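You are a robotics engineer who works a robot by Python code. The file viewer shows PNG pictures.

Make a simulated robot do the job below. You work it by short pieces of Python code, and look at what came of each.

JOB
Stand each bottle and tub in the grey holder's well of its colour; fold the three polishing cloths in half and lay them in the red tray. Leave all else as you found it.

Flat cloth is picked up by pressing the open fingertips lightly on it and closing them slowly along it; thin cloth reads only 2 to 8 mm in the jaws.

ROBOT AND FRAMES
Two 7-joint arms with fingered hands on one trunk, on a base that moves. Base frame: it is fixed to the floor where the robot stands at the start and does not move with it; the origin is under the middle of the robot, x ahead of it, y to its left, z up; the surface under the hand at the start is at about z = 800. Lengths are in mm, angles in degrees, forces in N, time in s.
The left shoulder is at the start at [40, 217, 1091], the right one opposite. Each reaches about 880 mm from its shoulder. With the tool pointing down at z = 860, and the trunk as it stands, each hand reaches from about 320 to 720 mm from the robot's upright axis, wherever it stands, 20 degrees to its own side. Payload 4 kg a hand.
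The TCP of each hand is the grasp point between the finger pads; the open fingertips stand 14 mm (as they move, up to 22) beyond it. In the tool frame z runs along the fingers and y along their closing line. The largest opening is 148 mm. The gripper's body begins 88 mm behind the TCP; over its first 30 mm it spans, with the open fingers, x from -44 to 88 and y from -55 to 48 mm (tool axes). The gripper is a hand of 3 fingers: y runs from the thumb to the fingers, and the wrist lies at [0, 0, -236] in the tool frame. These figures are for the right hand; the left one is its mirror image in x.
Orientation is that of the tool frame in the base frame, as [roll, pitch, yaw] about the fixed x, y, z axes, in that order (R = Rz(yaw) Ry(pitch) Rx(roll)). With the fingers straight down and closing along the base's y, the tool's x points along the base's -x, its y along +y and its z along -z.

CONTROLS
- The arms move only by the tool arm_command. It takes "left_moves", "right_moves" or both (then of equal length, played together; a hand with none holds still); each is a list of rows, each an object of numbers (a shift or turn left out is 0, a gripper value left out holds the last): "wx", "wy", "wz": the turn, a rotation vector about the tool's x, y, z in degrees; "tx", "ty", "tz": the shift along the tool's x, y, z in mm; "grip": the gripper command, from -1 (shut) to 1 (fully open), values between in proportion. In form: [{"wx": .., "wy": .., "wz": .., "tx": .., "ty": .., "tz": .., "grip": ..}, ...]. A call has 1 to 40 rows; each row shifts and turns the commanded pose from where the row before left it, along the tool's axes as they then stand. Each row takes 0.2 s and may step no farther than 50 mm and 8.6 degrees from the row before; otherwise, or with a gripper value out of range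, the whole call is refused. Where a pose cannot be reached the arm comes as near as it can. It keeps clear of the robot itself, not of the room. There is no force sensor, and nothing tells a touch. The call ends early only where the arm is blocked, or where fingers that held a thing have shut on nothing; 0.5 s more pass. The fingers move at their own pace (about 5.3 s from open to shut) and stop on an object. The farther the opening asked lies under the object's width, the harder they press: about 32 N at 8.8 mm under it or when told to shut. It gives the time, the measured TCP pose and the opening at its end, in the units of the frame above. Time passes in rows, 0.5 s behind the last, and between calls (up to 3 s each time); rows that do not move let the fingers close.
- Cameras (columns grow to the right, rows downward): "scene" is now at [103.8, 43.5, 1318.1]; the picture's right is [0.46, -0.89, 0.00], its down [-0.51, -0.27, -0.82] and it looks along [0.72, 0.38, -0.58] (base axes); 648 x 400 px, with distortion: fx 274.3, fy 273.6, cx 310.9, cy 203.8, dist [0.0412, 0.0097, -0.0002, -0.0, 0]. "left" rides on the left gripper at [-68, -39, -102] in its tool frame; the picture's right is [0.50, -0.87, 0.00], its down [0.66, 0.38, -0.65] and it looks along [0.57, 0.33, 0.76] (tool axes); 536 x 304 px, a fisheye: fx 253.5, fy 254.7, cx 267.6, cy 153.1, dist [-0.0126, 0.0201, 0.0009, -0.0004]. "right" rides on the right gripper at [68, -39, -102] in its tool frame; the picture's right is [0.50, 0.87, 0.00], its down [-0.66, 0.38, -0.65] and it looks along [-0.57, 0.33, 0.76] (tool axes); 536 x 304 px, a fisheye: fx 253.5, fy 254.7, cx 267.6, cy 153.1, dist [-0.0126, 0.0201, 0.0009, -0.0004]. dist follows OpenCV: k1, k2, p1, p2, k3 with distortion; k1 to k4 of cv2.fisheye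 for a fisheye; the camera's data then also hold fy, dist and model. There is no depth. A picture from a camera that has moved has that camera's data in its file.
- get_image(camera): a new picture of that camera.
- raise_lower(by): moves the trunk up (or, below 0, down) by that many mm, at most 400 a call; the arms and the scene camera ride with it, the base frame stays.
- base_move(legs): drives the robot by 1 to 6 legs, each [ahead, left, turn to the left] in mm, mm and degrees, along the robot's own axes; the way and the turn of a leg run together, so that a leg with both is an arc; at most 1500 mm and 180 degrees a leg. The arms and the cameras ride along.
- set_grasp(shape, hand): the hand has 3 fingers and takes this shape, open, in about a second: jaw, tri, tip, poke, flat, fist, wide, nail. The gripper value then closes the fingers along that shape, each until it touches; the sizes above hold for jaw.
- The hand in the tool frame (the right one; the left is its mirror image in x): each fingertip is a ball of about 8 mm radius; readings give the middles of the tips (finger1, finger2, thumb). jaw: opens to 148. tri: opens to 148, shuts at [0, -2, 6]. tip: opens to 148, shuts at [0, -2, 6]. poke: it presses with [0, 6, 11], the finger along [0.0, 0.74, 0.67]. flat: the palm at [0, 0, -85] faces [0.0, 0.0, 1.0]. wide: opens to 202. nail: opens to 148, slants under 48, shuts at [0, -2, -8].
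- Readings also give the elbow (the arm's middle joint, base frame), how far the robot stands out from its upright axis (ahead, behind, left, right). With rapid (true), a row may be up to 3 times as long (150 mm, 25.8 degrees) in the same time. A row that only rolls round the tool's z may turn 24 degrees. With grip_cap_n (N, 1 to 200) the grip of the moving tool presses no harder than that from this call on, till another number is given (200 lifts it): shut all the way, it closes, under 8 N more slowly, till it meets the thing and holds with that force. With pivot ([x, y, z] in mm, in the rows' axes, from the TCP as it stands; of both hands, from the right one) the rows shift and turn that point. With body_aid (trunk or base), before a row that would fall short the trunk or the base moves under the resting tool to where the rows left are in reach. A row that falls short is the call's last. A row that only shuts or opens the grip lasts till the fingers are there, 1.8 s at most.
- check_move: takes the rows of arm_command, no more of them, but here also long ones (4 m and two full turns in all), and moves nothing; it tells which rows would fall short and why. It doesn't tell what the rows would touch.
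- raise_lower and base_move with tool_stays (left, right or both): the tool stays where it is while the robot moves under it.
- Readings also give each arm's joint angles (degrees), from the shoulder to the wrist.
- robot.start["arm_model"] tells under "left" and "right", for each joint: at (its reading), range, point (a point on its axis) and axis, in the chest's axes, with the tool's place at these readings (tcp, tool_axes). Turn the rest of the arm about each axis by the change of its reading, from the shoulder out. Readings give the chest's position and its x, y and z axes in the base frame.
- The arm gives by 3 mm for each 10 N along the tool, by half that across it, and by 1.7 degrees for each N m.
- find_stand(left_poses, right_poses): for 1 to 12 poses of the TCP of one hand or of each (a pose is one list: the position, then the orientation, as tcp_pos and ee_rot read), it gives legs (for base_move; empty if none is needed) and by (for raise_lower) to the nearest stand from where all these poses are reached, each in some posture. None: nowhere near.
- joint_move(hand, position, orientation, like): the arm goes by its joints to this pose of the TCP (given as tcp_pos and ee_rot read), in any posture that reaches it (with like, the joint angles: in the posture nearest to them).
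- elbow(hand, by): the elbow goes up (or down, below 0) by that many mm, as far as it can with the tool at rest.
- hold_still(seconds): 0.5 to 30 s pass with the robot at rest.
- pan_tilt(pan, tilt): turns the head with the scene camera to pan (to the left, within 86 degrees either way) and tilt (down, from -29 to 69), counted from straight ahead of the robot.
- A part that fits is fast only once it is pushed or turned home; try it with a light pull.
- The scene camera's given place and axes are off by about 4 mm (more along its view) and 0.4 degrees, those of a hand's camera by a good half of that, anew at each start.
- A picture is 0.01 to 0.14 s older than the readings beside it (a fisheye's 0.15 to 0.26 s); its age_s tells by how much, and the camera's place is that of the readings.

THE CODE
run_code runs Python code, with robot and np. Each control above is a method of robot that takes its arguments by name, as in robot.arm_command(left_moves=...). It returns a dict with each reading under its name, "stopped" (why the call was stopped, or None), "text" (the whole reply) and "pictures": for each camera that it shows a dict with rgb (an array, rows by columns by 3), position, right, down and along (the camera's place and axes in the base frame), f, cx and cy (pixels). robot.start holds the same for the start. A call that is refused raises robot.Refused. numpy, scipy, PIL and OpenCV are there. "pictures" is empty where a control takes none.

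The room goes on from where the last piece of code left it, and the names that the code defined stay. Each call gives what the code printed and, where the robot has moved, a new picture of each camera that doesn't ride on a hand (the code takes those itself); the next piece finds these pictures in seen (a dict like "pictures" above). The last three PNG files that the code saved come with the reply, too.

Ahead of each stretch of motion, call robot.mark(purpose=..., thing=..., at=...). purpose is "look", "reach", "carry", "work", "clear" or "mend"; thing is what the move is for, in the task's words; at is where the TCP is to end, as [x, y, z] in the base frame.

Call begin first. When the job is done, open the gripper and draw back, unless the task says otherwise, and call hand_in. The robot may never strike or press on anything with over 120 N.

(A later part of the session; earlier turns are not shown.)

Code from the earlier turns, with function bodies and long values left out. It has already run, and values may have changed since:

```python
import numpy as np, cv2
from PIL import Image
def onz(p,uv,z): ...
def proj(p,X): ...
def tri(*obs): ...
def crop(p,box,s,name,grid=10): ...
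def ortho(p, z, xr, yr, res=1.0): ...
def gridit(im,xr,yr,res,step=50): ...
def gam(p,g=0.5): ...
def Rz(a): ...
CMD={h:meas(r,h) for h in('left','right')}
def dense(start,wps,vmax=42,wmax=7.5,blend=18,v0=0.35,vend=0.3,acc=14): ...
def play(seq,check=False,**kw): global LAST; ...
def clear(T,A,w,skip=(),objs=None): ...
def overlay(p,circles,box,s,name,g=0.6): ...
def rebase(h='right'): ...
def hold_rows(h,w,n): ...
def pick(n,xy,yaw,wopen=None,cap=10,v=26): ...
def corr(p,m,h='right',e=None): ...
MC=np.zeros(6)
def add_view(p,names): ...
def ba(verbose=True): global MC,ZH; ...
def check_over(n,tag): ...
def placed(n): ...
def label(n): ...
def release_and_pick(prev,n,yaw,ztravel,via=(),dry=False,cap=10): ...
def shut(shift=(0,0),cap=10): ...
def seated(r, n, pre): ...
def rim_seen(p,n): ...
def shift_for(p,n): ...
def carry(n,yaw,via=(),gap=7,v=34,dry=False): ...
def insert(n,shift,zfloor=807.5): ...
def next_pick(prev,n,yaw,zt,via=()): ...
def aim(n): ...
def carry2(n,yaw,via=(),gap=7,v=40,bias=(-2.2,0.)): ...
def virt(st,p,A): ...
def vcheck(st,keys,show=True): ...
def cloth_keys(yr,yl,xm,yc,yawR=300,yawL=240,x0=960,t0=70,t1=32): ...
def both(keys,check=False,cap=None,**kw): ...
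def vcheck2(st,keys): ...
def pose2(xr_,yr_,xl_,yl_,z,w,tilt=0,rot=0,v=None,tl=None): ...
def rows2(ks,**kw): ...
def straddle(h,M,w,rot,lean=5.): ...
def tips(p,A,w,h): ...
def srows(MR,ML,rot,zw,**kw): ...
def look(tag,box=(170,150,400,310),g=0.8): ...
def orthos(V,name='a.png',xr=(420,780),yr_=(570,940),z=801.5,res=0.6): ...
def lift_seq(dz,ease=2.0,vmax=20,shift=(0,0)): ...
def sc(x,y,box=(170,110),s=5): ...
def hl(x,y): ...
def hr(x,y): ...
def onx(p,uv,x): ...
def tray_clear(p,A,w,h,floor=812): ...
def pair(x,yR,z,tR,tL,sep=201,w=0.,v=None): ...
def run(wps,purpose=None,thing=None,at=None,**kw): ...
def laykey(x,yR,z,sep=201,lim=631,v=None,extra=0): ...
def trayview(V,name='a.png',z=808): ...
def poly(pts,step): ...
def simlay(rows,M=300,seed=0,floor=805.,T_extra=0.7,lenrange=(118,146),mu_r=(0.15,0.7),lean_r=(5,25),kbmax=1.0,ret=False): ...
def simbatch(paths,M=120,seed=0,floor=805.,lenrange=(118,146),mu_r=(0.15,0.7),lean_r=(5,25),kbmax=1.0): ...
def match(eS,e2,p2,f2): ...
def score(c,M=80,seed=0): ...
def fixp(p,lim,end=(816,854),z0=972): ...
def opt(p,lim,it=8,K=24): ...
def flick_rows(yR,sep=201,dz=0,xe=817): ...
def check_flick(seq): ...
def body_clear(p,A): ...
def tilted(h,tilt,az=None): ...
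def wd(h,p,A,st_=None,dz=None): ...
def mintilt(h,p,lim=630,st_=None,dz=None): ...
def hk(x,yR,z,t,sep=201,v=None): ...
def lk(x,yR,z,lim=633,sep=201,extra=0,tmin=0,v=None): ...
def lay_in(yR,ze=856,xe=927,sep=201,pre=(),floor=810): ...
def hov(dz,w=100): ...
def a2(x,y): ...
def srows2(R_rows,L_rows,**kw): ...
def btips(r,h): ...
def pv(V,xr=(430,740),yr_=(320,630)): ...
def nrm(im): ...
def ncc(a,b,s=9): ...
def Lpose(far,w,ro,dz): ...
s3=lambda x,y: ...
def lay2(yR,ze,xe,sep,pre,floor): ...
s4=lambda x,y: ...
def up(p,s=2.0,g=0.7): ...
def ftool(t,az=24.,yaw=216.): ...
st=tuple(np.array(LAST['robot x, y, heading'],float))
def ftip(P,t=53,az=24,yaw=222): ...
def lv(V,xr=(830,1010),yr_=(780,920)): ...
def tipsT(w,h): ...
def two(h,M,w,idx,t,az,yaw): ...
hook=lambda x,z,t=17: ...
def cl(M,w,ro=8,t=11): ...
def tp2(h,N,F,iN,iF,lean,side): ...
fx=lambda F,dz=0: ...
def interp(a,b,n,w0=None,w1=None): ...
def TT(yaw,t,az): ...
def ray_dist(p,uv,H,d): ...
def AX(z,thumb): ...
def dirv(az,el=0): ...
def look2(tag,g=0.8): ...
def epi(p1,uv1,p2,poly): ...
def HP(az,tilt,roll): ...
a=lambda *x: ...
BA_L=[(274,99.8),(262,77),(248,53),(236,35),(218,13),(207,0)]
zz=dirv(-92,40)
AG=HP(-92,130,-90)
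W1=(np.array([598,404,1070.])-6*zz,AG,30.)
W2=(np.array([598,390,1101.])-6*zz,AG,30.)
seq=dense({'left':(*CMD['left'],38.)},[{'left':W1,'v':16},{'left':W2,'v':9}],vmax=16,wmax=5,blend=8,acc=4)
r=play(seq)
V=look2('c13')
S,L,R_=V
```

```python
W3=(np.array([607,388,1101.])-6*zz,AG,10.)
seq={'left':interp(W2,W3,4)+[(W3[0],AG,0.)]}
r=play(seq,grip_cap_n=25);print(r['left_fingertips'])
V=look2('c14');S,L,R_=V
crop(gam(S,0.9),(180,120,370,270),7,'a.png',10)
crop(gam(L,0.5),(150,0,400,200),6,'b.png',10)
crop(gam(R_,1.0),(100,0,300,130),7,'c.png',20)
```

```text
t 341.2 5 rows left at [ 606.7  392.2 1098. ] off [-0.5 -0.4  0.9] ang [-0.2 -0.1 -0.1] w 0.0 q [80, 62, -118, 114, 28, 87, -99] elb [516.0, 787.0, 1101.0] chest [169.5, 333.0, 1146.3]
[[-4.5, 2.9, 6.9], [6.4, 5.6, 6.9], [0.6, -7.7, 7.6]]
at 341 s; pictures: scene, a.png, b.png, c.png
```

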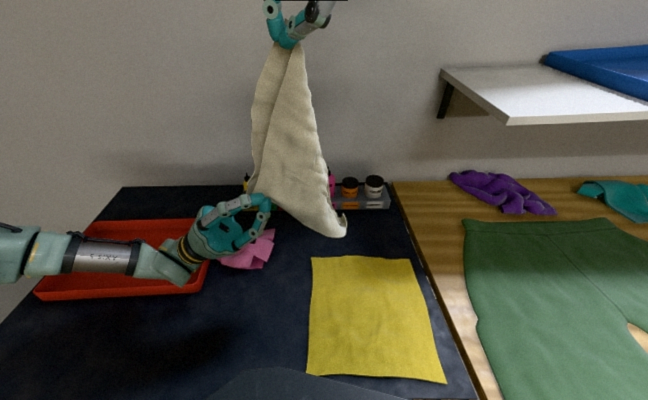

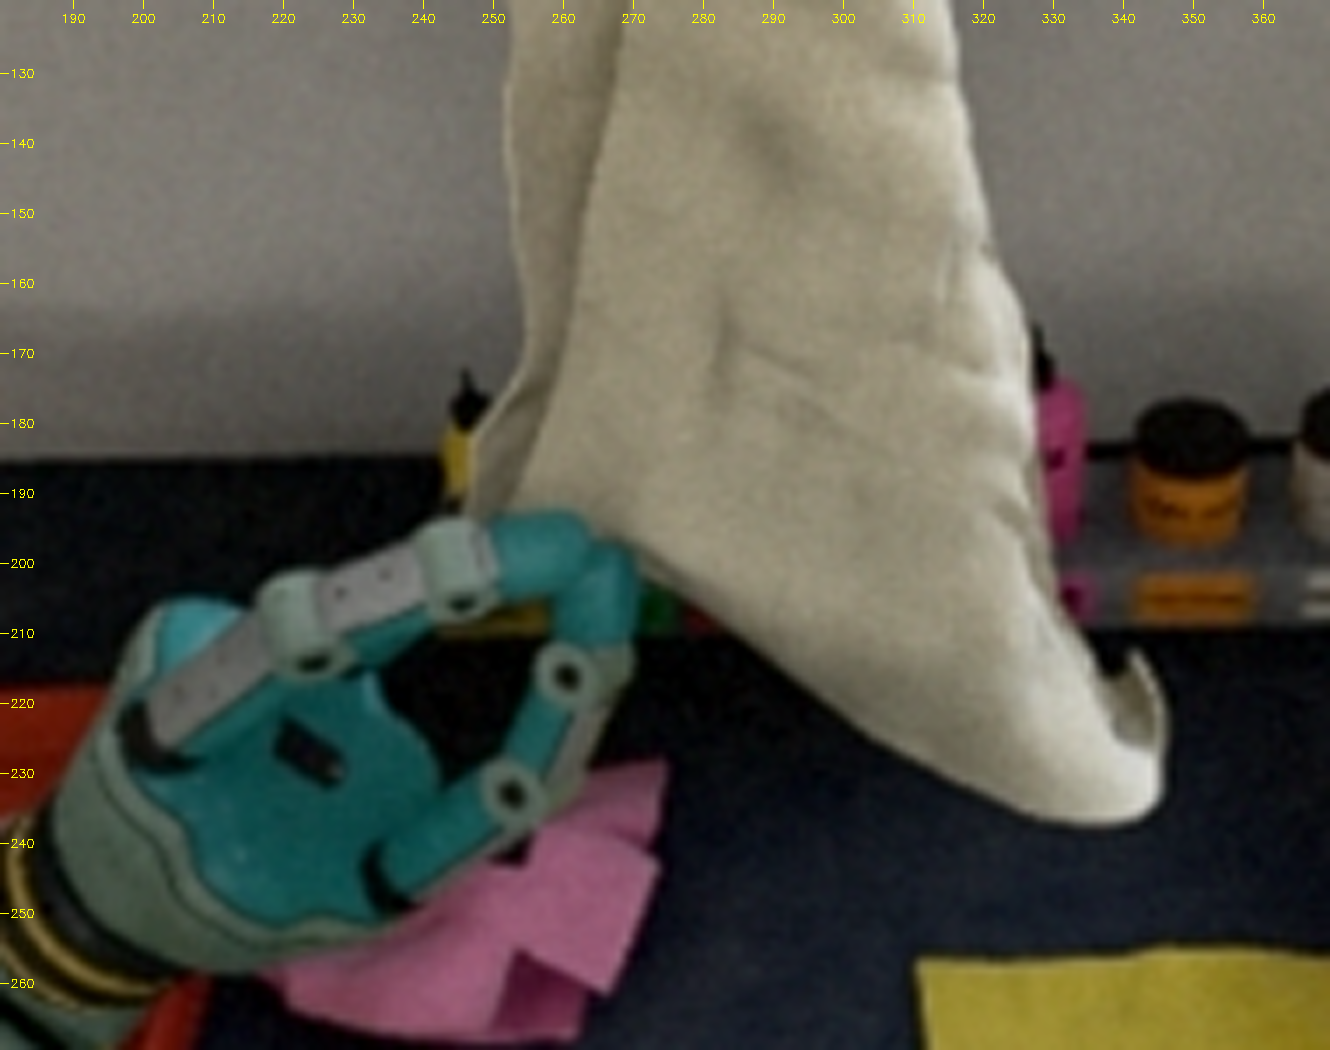

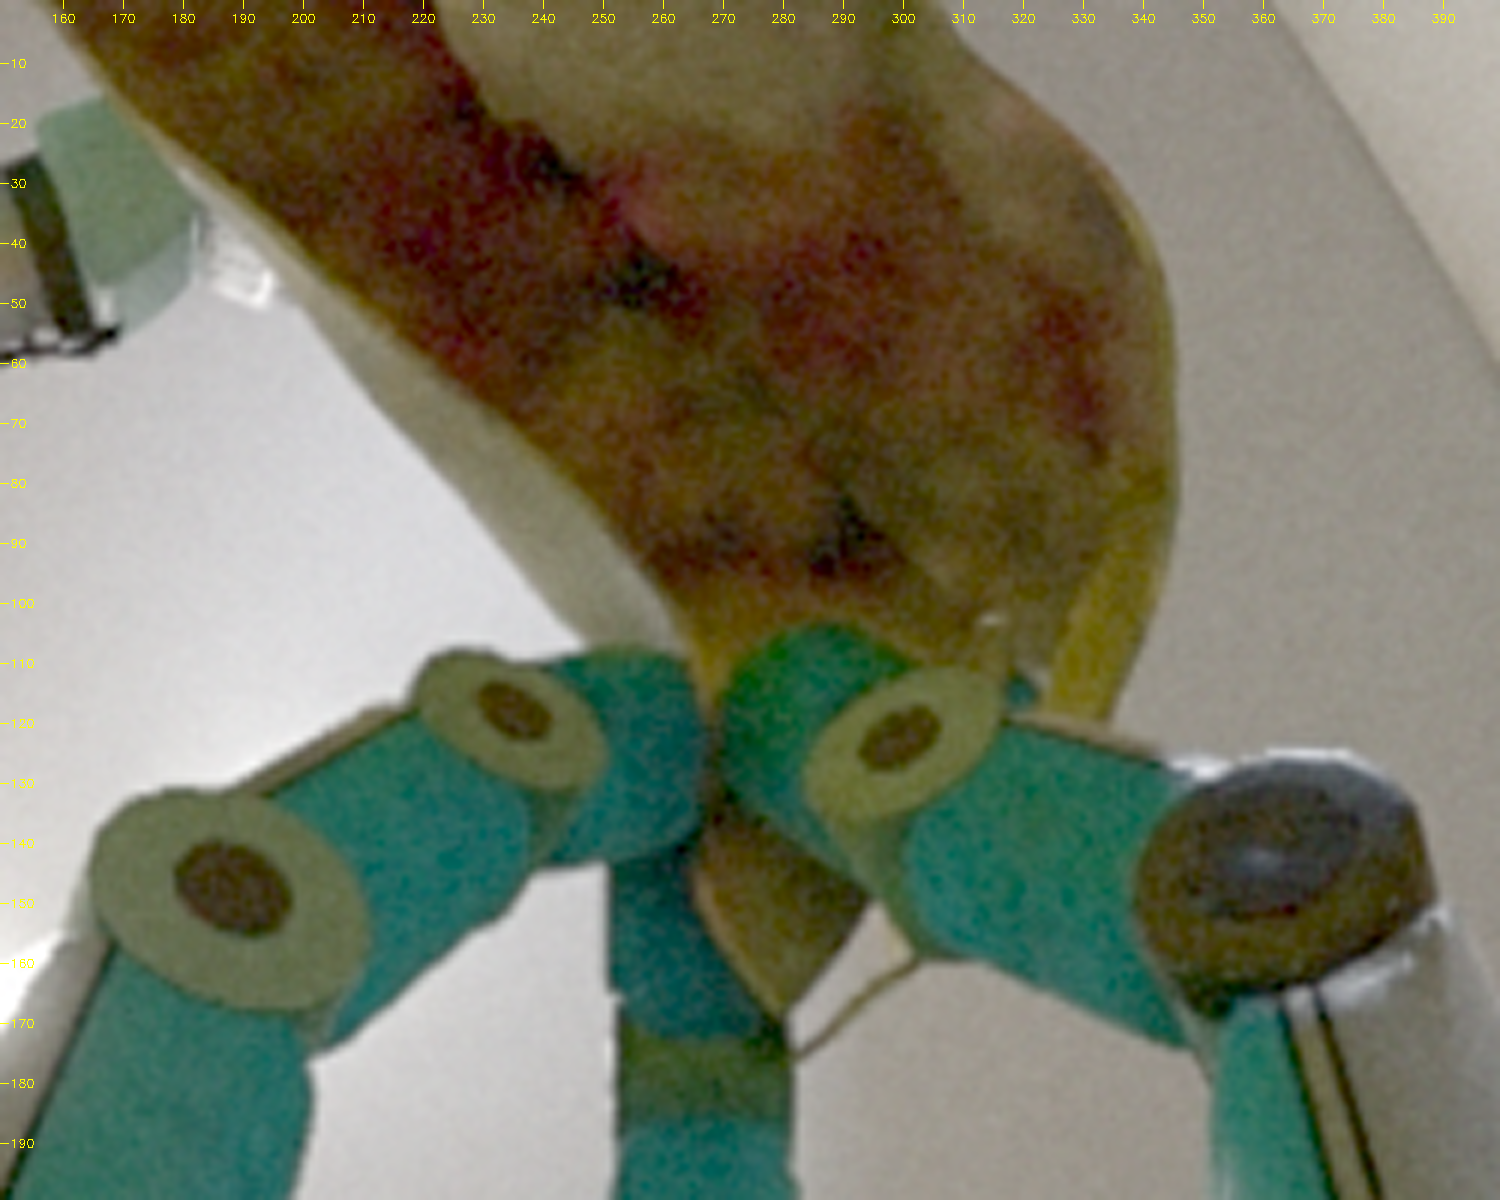

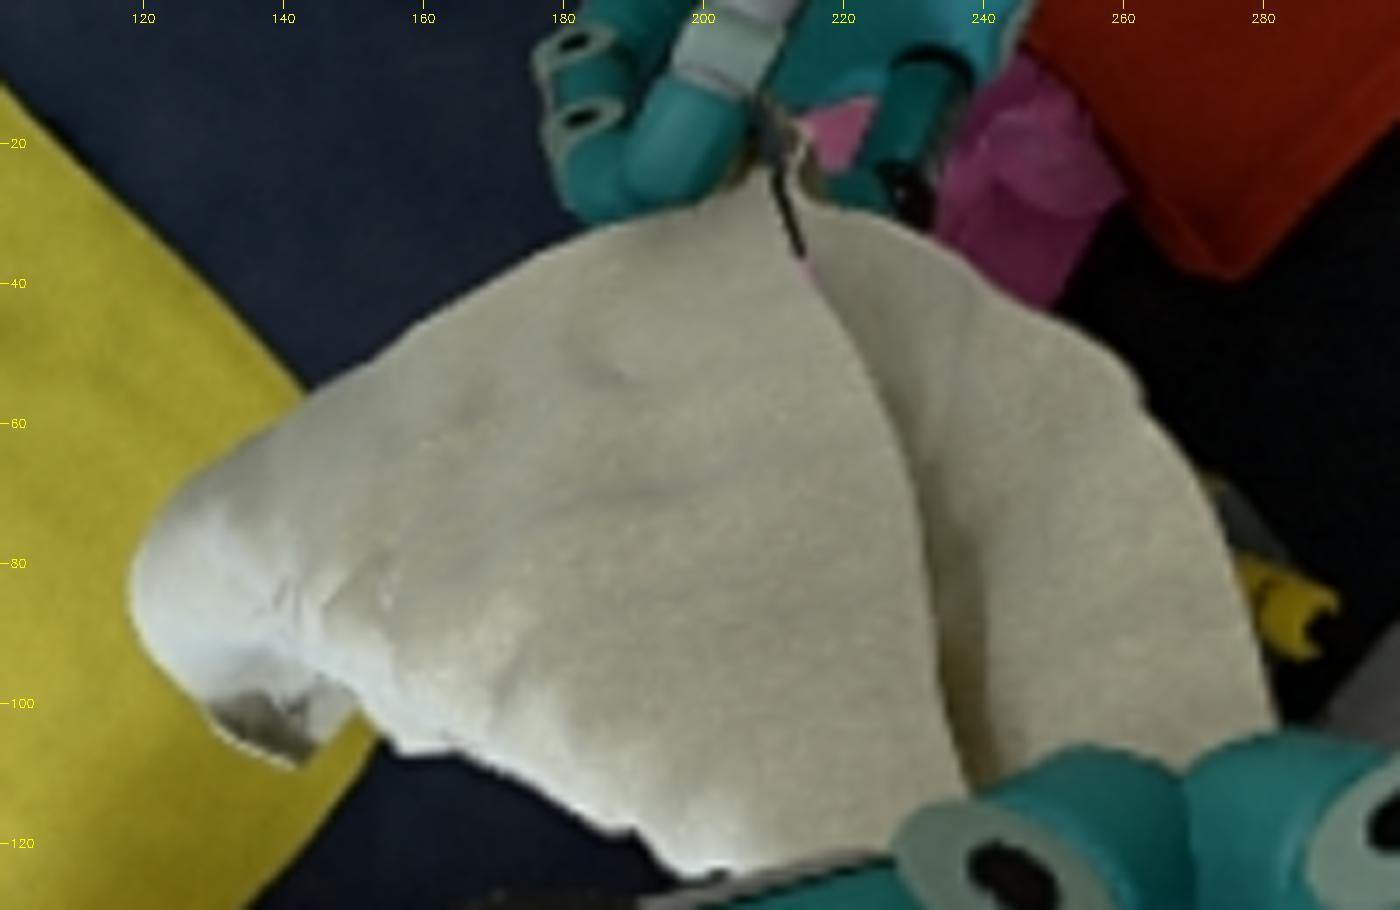

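```python
TH=29.3
def preturn(p,A):
    Q=Rz(-TH);c=np.array([st[0],st[1],0.]);return c+Q@(np.array(p,float)-c),Q@A
SEP=226
KR=(*preturn([590,610-SEP/2,1245],HP(36,60,-55)),0.);KL=(*preturn([590,610+SEP/2,1245],HP(-20,60,0)),0.)
print(KR[0].round(),KL[0].round())
seq=dense({h:(*CMD[h],0.) for h in('left','right')},[{'left':KL,'right':KR}],vmax=30,wmax=6.5,acc=4)
print([int(np.linalg.norm(a_[0]-b_[0])) for a_,b_ in zip(seq['left'],seq['right'])])
c=play(seq,check=True)
if 'every row is in reach' in c['text']:
    robot.mark(purpose='work',thing='beige polishing cloth',at=KL[0].round().tolist())
    r=play(seq);V=look2('c15')
```

```text
[ 617.  267. 1245.] [ 728.  464. 1245.]
[230, 228, 223, 218, 213, 206, 199, 193, 188, 184, 180, 178, 177, 177, 178, 180, 184, 188, 193, 198, 203, 208, 213, 216, 220, 222, 224, 226]
28 rows; every row is in reach
left fingertips at the last pose, as now bent (base frame): [[732.0, 464.0, 1239.0], [725.0, 458.0, 1238.0], [733.0, 457.0, 1250.0]]
right fingertips at the last pose, as now bent (base frame): [[626.0, 263.0, 1244.0], [618.0, 269.0, 1233.0], [624.0, 273.0, 1245.0]]
t 347.5 28 rows left at [ 726.6  464.5 1245.8] off [-1.1  0.2  0.8] ang [-0.2 -0.2  0. ] w 0.0 q [148, 69, -118, 114, -87, 55, -2] elb [430.0, 830.0, 1272.0] chest [168.9, 333.1, 1146.6]
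t 347.5 28 rows right at [ 616.8  266.7 1245.1] off [-0.3 -0.5  0.1] ang [ 0.1 -0.2  0.1] w 0.0 q [120, 16, -73, 124, -151, 114, -4] elb [429.0, -36.0, 1333.0] chest [168.9, 333.1, 1146.6]
at 348 s; pictures: scene, b.png, a.png
```

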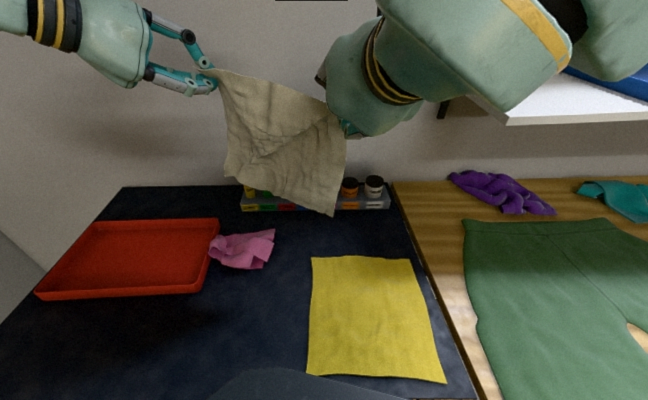

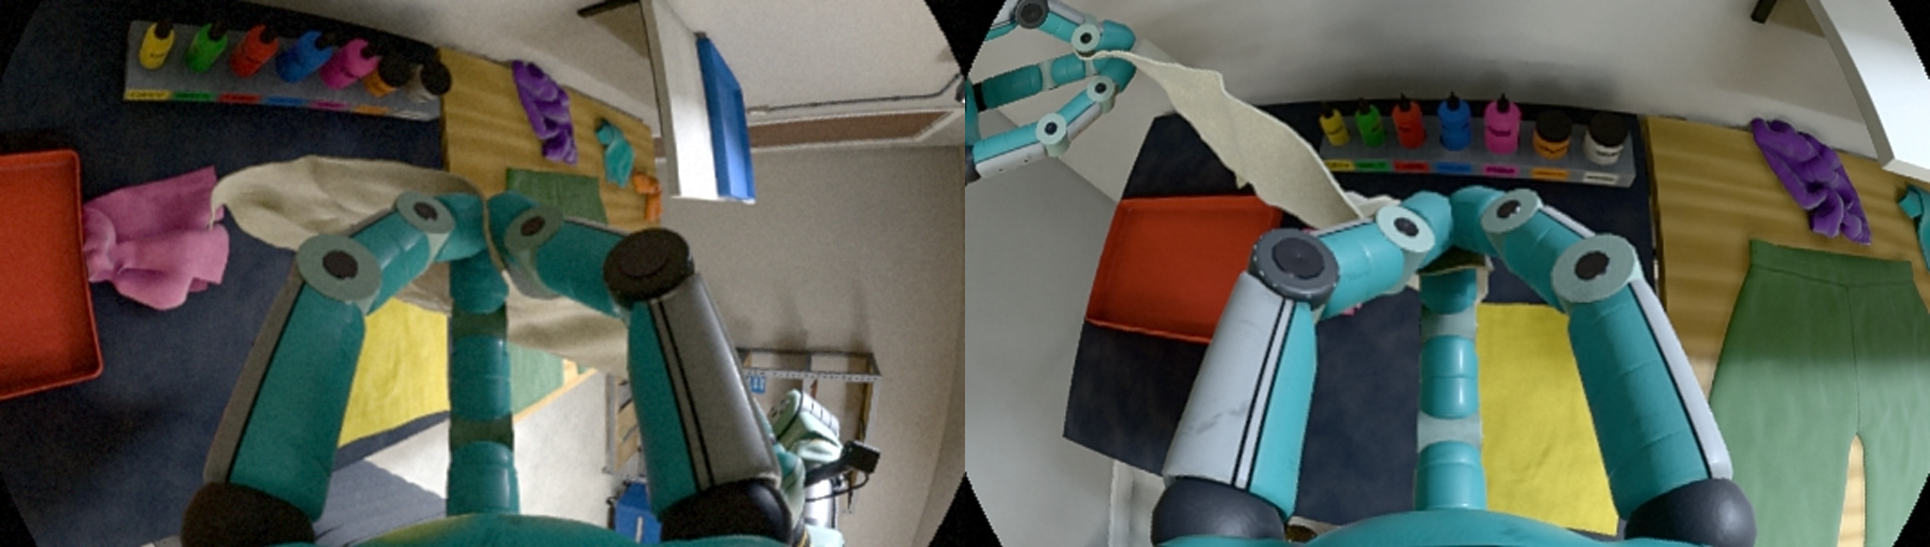

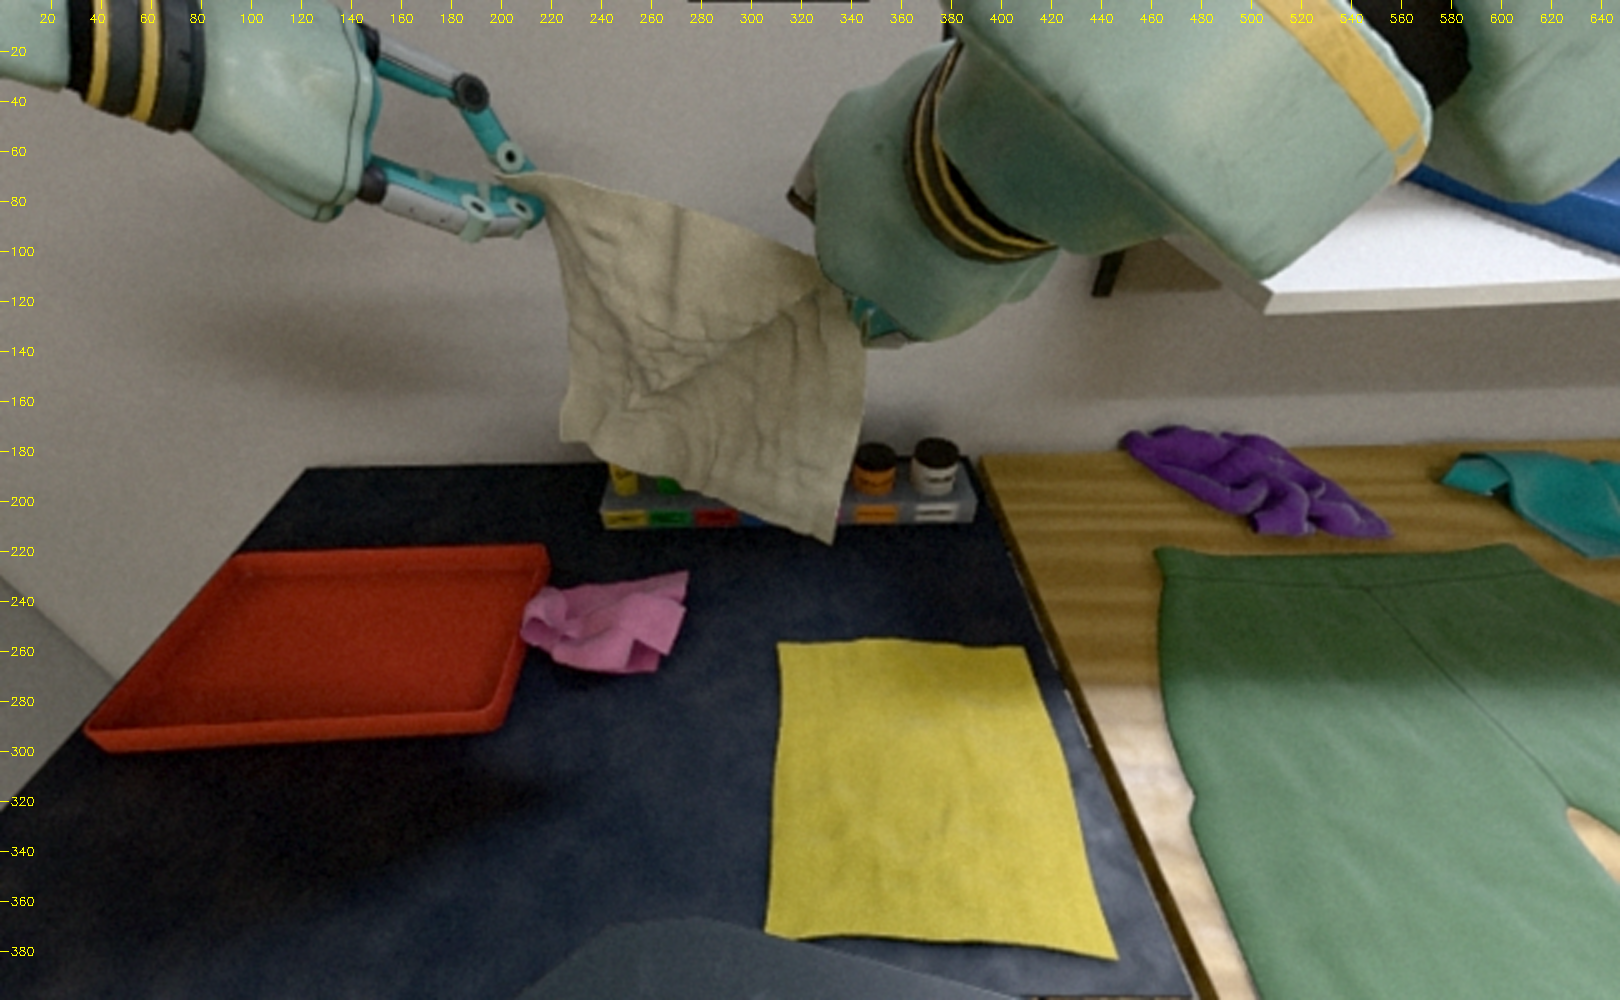

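```python
robot.mark(purpose='carry',thing='beige polishing cloth',at=[590,723,1115])
LAST=robot.base_move(legs=[[0,0,TH]]);print(LAST['stopped'],LAST['robot x, y, heading'])
LAST=robot.raise_lower(by=-127);rebase('left');rebase('right');st=tuple(LAST['robot x, y, heading']);DZ=LAST['chest position'][2]-1090
print(LAST['stopped'],st,LAST['chest position'],CMD['left'][0],CMD['right'][0],LAST['left_elbow'],LAST['right_elbow'])
V=look2('c16')
```

```text
None [168.5, 331.8, 15.4]
None (168.5, 331.8, 15.4) [167.5, 334.7, 1020.8] [ 588.6  723.9 1121.3] [ 590.   497.5 1119.8] [151.0, 896.0, 1147.0] [576.0, 142.0, 1207.0]
at 352 s; pictures: scene, b.png, a.png
```

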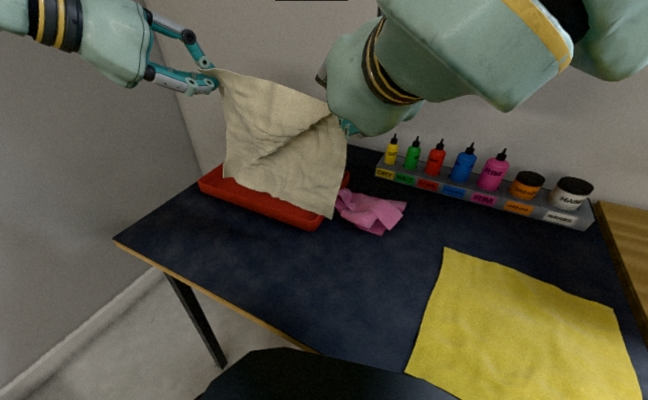

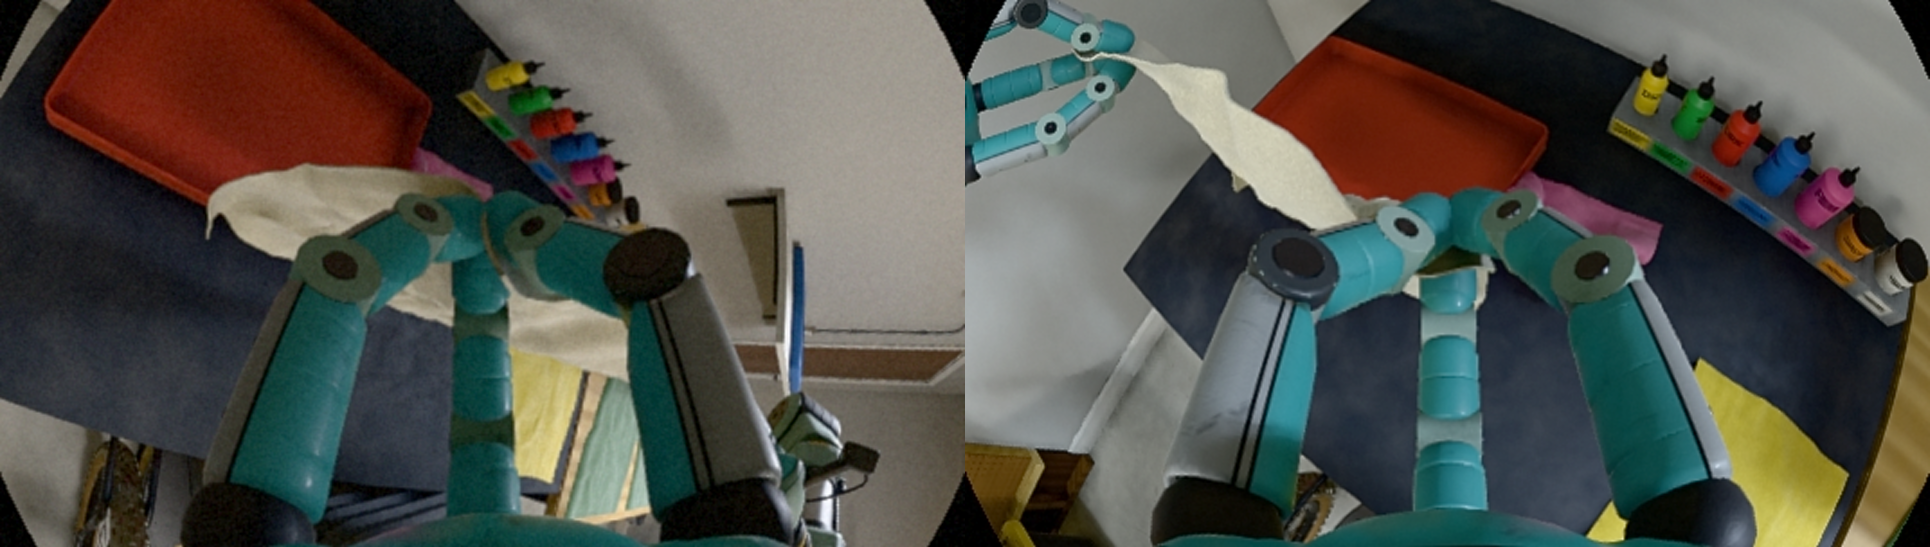

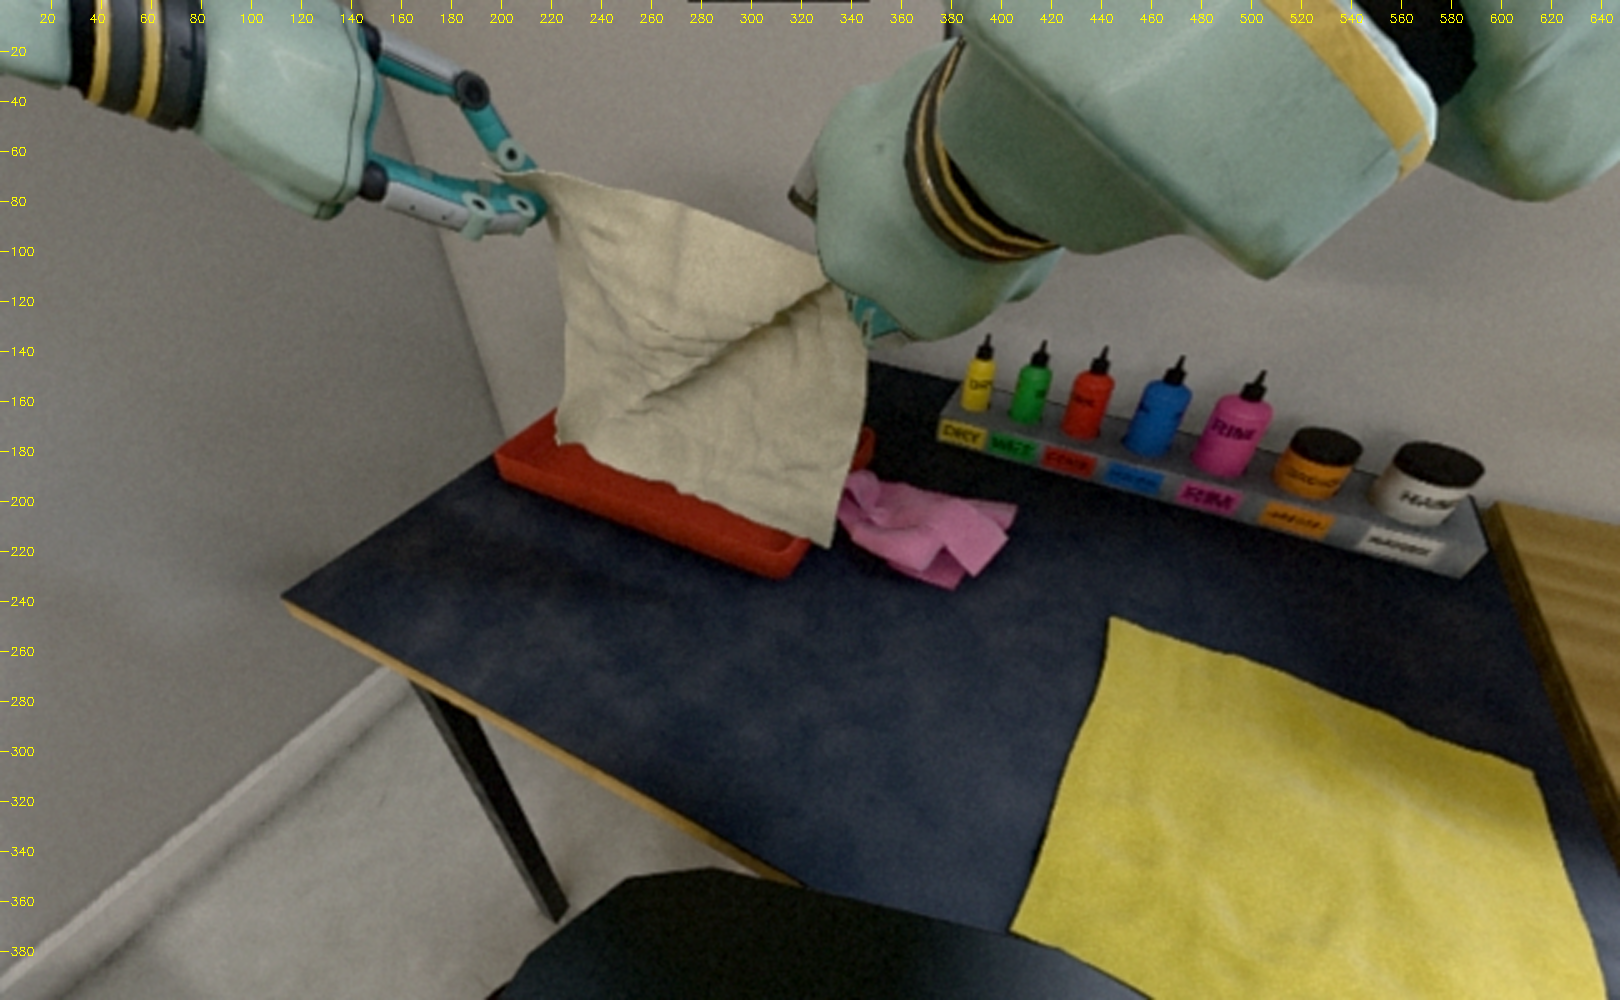

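```python
S,L,R_=V
crop(gam(S,0.9),(185,55,365,240),7,'a.png',10)
crop(gam(L,0.8),(100,60,370,220),5,'b.png',10)
crop(gam(R_,1.0),(50,10,320,190),5,'c.png',10)
```

```text
at 352 s; pictures: a.png, b.png, c.png
```

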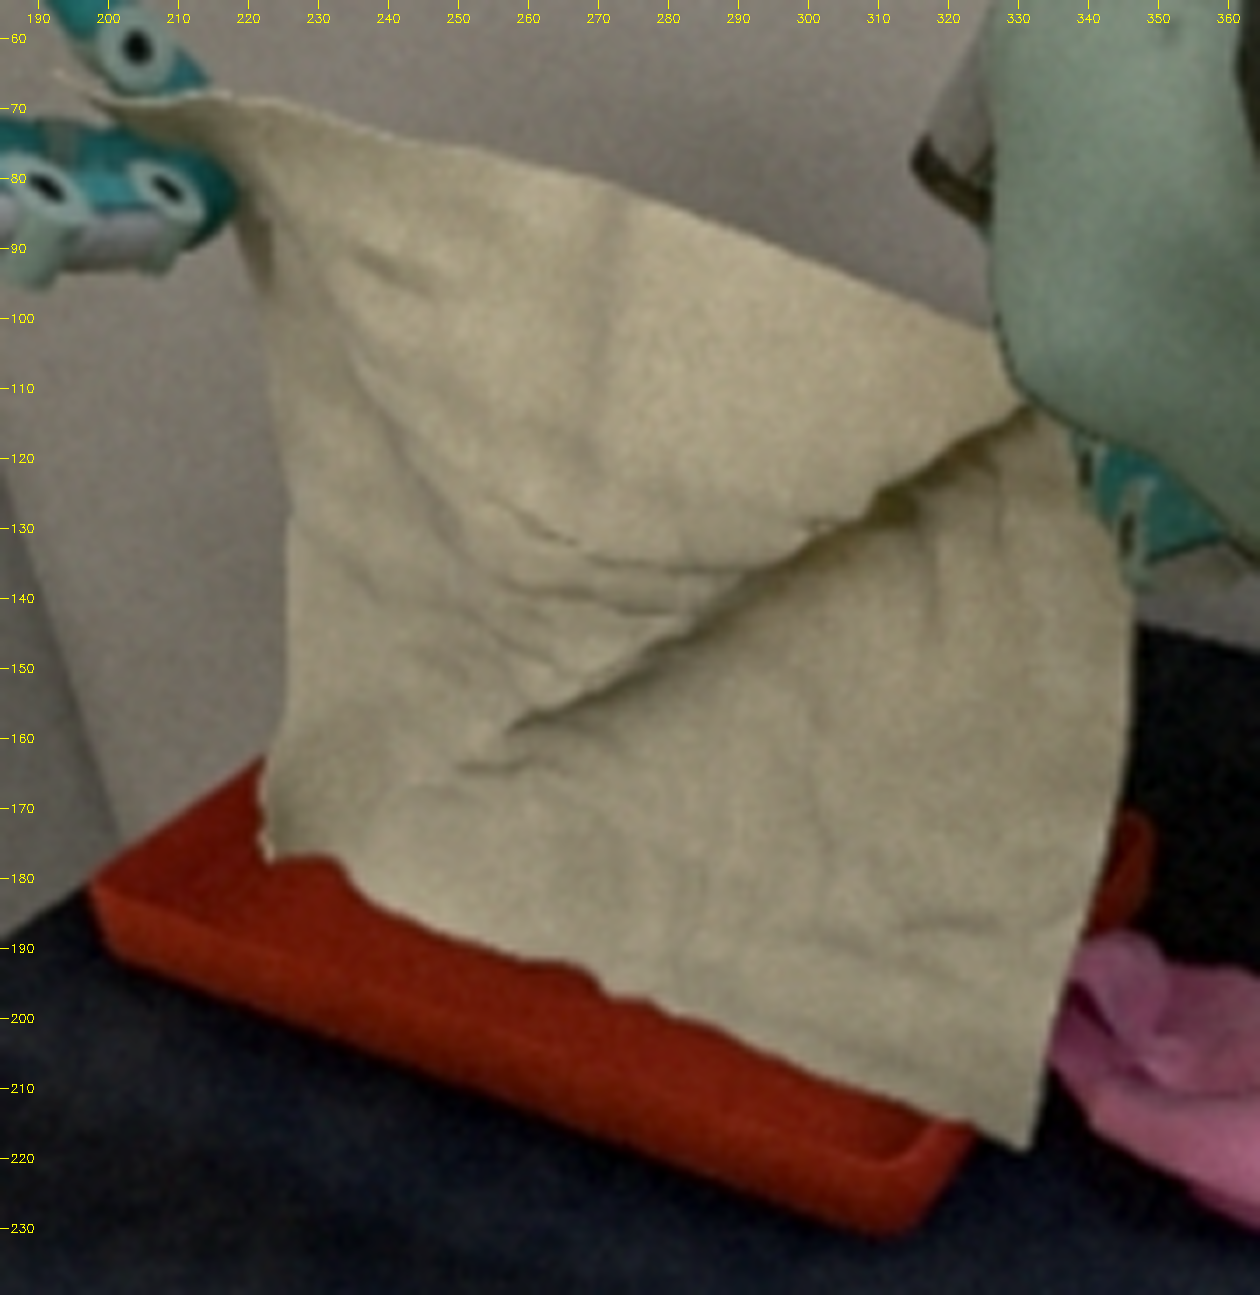

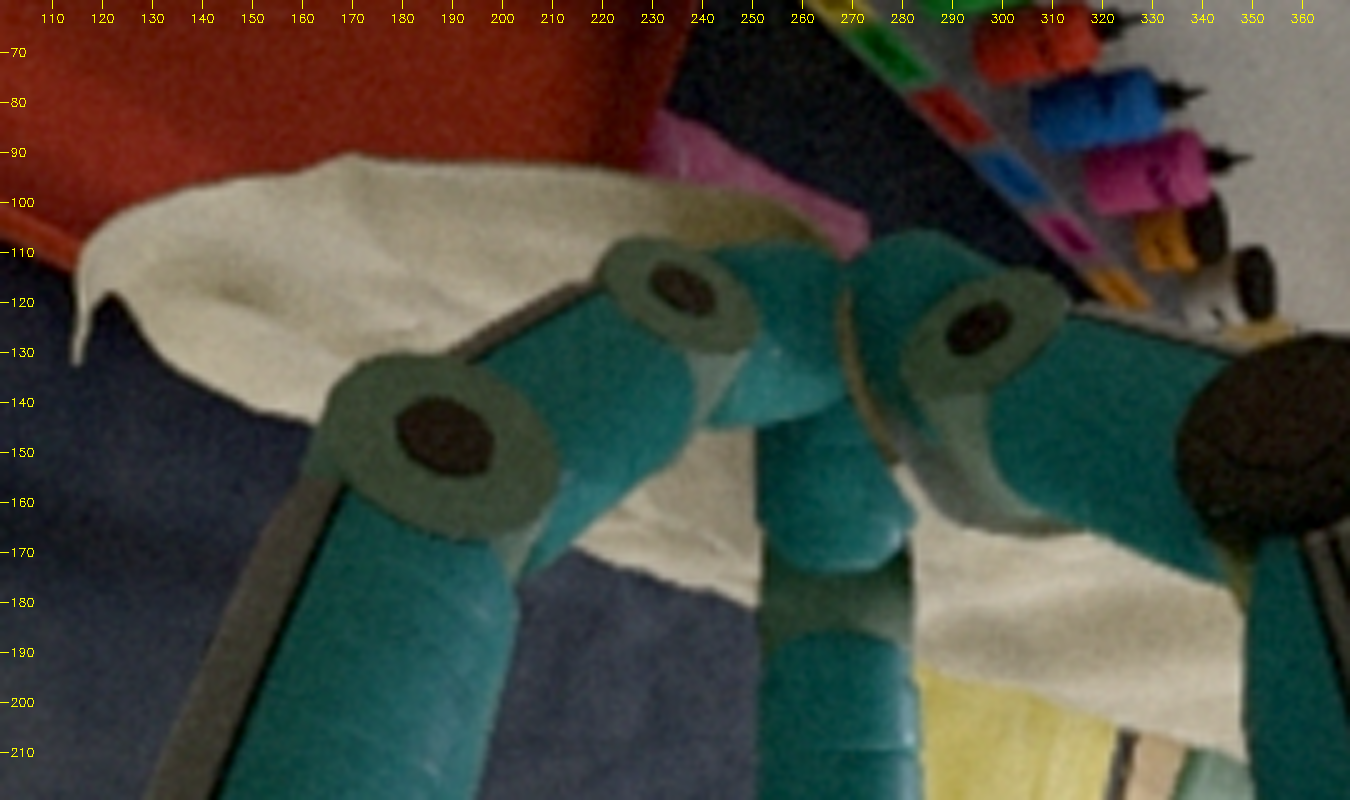

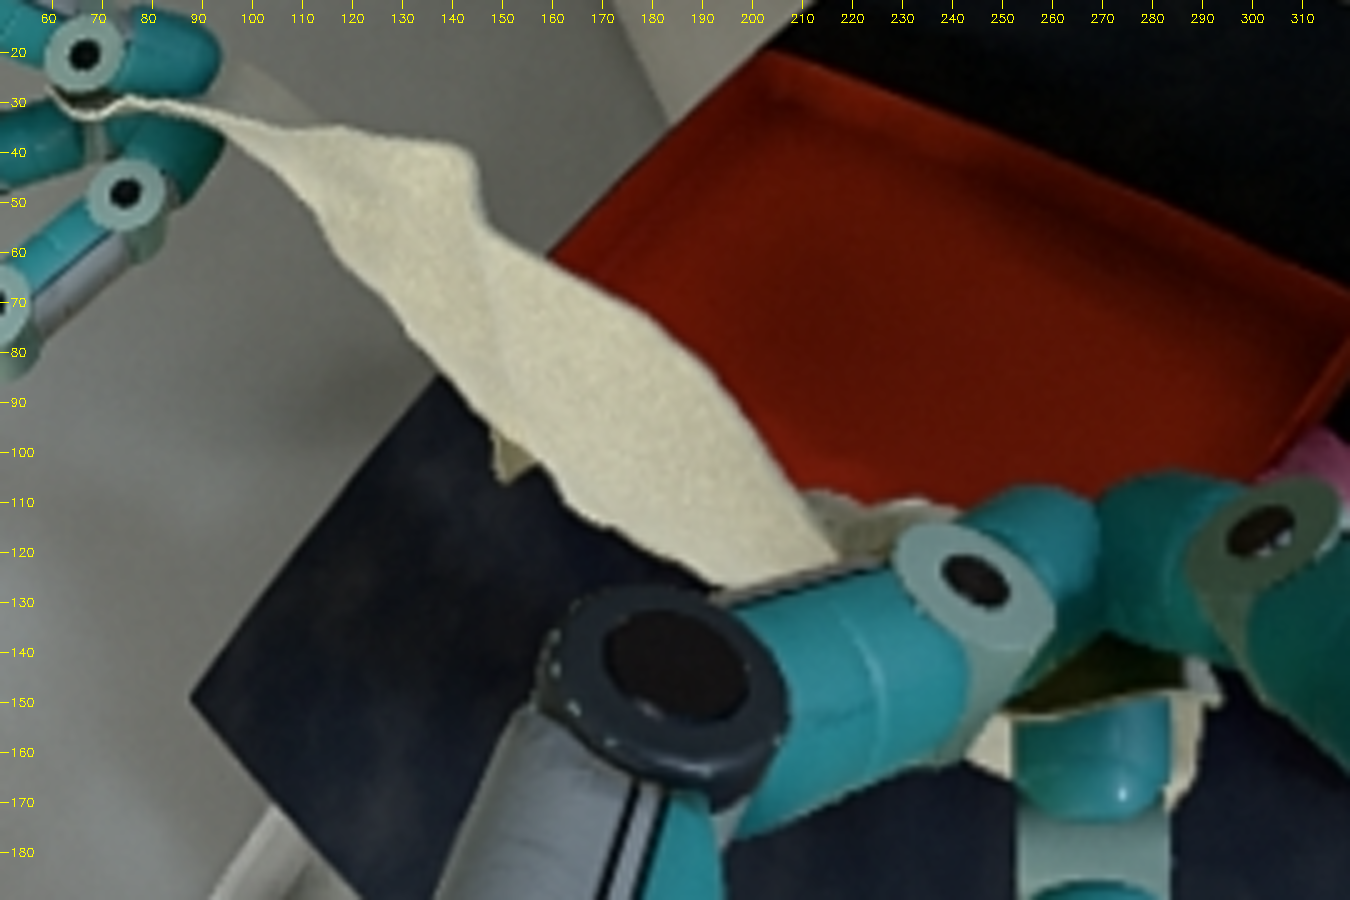

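```python
print('A',tri((S,a(223,177.5)),(L,a(115,132.5)),(R_,a(150.3,106))))
print('D',tri((S,a(331.3,218.6)),(R_,a(283,171))),ray_dist(S,(331.3,218.6),CMD['right'][0],238))
print('B tip',tri((S,a(192.5,65)),(R_,a(59.5,27.5))))
hemL=[(122,118),(130,130),(145,140),(162,144),(214,169),(250,181),(283,193),(315,203),(349,211)]
for uv in ((232,177.5),(240,185),(260,191.5),(280,199),(300,208),(320,215),(331.3,218.6)): print('hem',epi(S,uv,L,hemL))
print('tray corners',onz(S,a(197.5,180),834).round(),onz(L,a(46/1.8,104/1.8),834).round(),onz(R_,a(204,19.5),834).round())
xr=(610,890);yr_=(540,940)
im=np.vstack([gridit(ortho(gam(p,0.7),834,xr,yr_,0.4),xr,yr_,0.4,20) for p in (L,corr(R_,MC))]);Image.fromarray(im).save('c.png')
```

```text
A (array([596.1, 753.7, 918.8]), [[-0.0, -0.8], [-0.5, -0.6], [0.3, 1.3]])
D (array([634.9, 524.6, 867. ]), [[0.5, 0.1], [-0.6, -0.2]]) [array([ 366.,  420., 1138.]), array([617., 519., 884.]), 149]
B tip (array([ 578.2,  737.3, 1133.1]), [[-0.5, -0.9], [0.9, 0.8]])
hem (array([615.7, 749.7, 905.9]), np.float64(1.1))
hem (array([608.3, 724.1, 899.7]), np.float64(0.1))
hem (array([610.7, 675.4, 898.3]), np.float64(0.2))
hem (array([610.4, 627.4, 896.7]), np.float64(0.1))
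hem (array([610.8, 582.6, 890.6]), np.float64(0.2))
hem (array([614. , 540.9, 887.1]), np.float64(0.1))
hem (array([615.8, 518.1, 886. ]), np.float64(0.1))
tray corners [642. 899. 834.] [645. 903. 834.] [862. 900. 834.]
at 352 s; pictures: c.png
```

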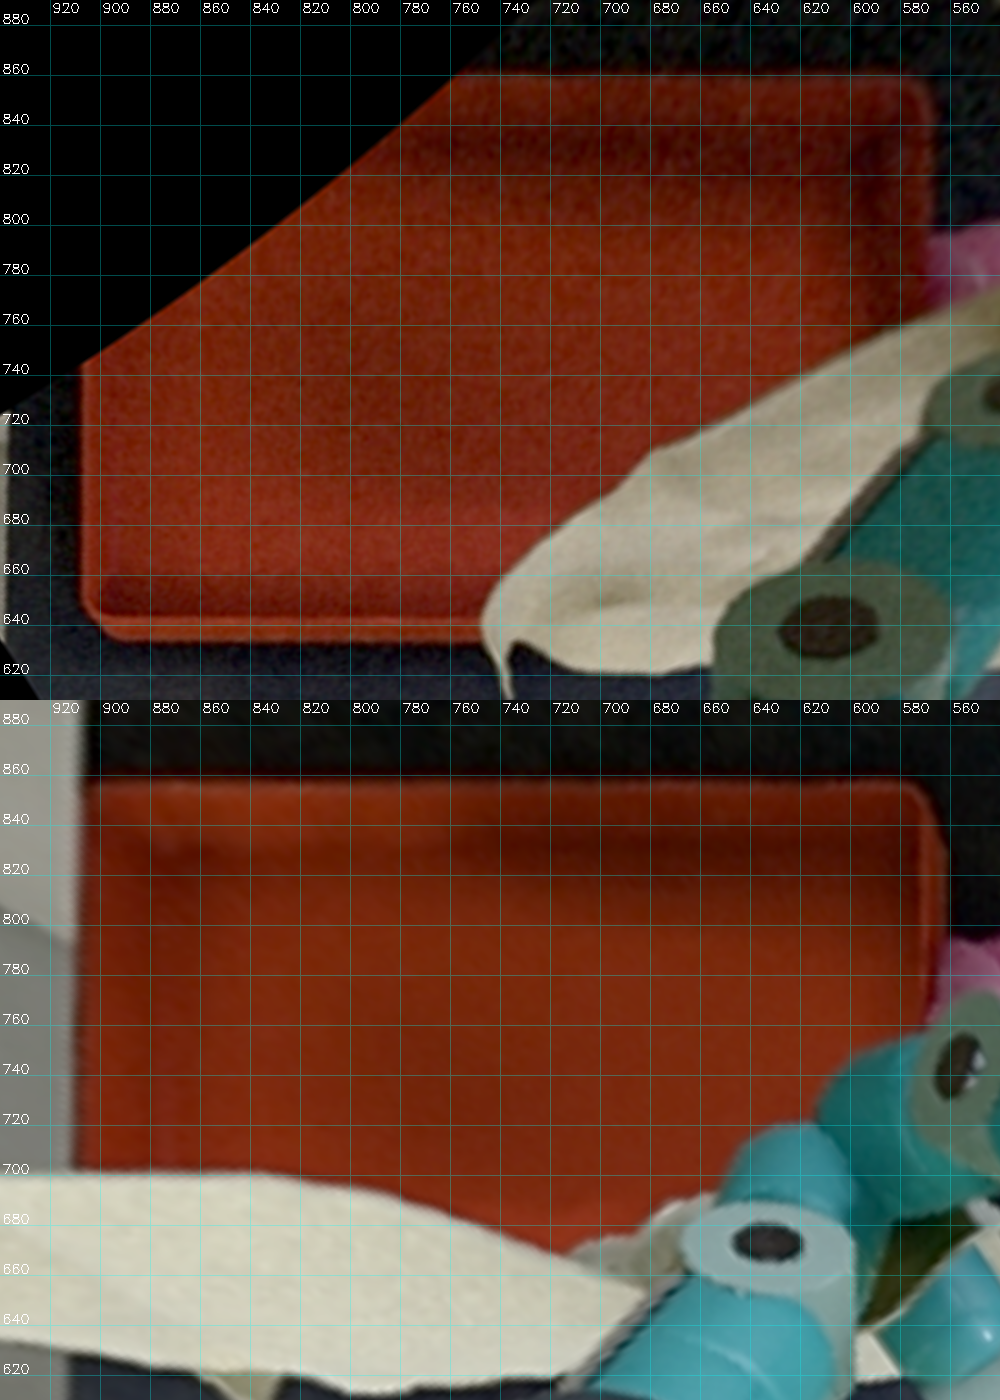

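```python
def UK(x,yc,z,tR,tL,sep=230,aR=15,aL=-20,rR=-55,rL=0,v=None,dzL=0,dxL=0,w=0.):
    k={'right':(np.array([x,yc-sep/2,z],float),HP(aR,tR,rR),w),'left':(np.array([x+dxL,yc+sep/2,z+dzL],float),HP(aL,tL,rL),w)}
    if v: k['v']=v
    return k
def rep(seq,floor=804):
    print('clear',[min(tray_clear(p,A,max(w,5),h,floor) for p,A,w in seq[h]) for h in seq],'reach',[int(max(wd(h,p,A) for p,A,_ in seq[h])) for h in seq],len(seq['left']),'rows')
st0={h:(*CMD[h],0.) for h in('right','left')}
wps=[UK(648,724,1078,60,60)]
seq=dense(st0,wps,vmax=20,wmax=5,acc=2.5);rep(seq)
wps2=wps+[UK(652,724,1036,60,60,v=10),UK(680,726,1018,60,60,v=10),UK(795,733,903,54,54,v=14),UK(760,737,903,48,48,v=12),UK(720,737,882,42,42,rR=-45,v=12),UK(692,737,852,36,38,rR=-35,v=8)]
s2=dense(st0,wps2,vmax=40,wmax=8,blend=8,acc=20);rep(s2)
c=play(s2,check=True)
```

```text
clear [212.5, 225.7] reach [494, 502] 14 rows
clear [4.1, 13.7] reach [554, 586] 40 rows
40 rows; every row is in reach
left fingertips at the last pose, as now bent (base frame): [[694.0, 856.0, 845.0], [690.0, 847.0, 844.0], [700.0, 850.0, 851.0]]
right fingertips at the last pose, as now bent (base frame): [[700.0, 619.0, 846.0], [689.0, 627.0, 840.0], [699.0, 628.0, 849.0]]
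at 353 s; pictures: scene
```

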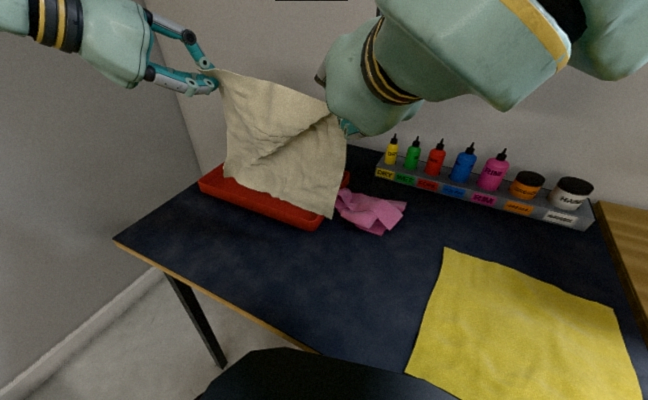

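```python
robot.mark(purpose='carry',thing='beige polishing cloth',at=wps[0]['right'][0].tolist())
r=play(seq);V=look2('c17')
```

```text
t 356.1 14 rows right at [ 648.7  609.8 1077.8] off [ 0.7  0.8 -0.2] ang [0.3 0.  0.1] w 0.0 q [128, -8, -98, 93, -145, 105, 15] elb [513.0, 284.0, 1240.0] chest [167.8, 336.0, 1020.8]
t 356.1 14 rows left at [ 648.3  839.3 1076.7] off [ 0.3  0.3 -1.3] ang [0.2 0.  0.1] w 0.0 q [133, 68, -116, 90, -72, 54, -34] elb [183.0, 902.0, 1123.0] chest [167.8, 336.0, 1020.8]
at 356 s; pictures: scene, b.png, a.png
```

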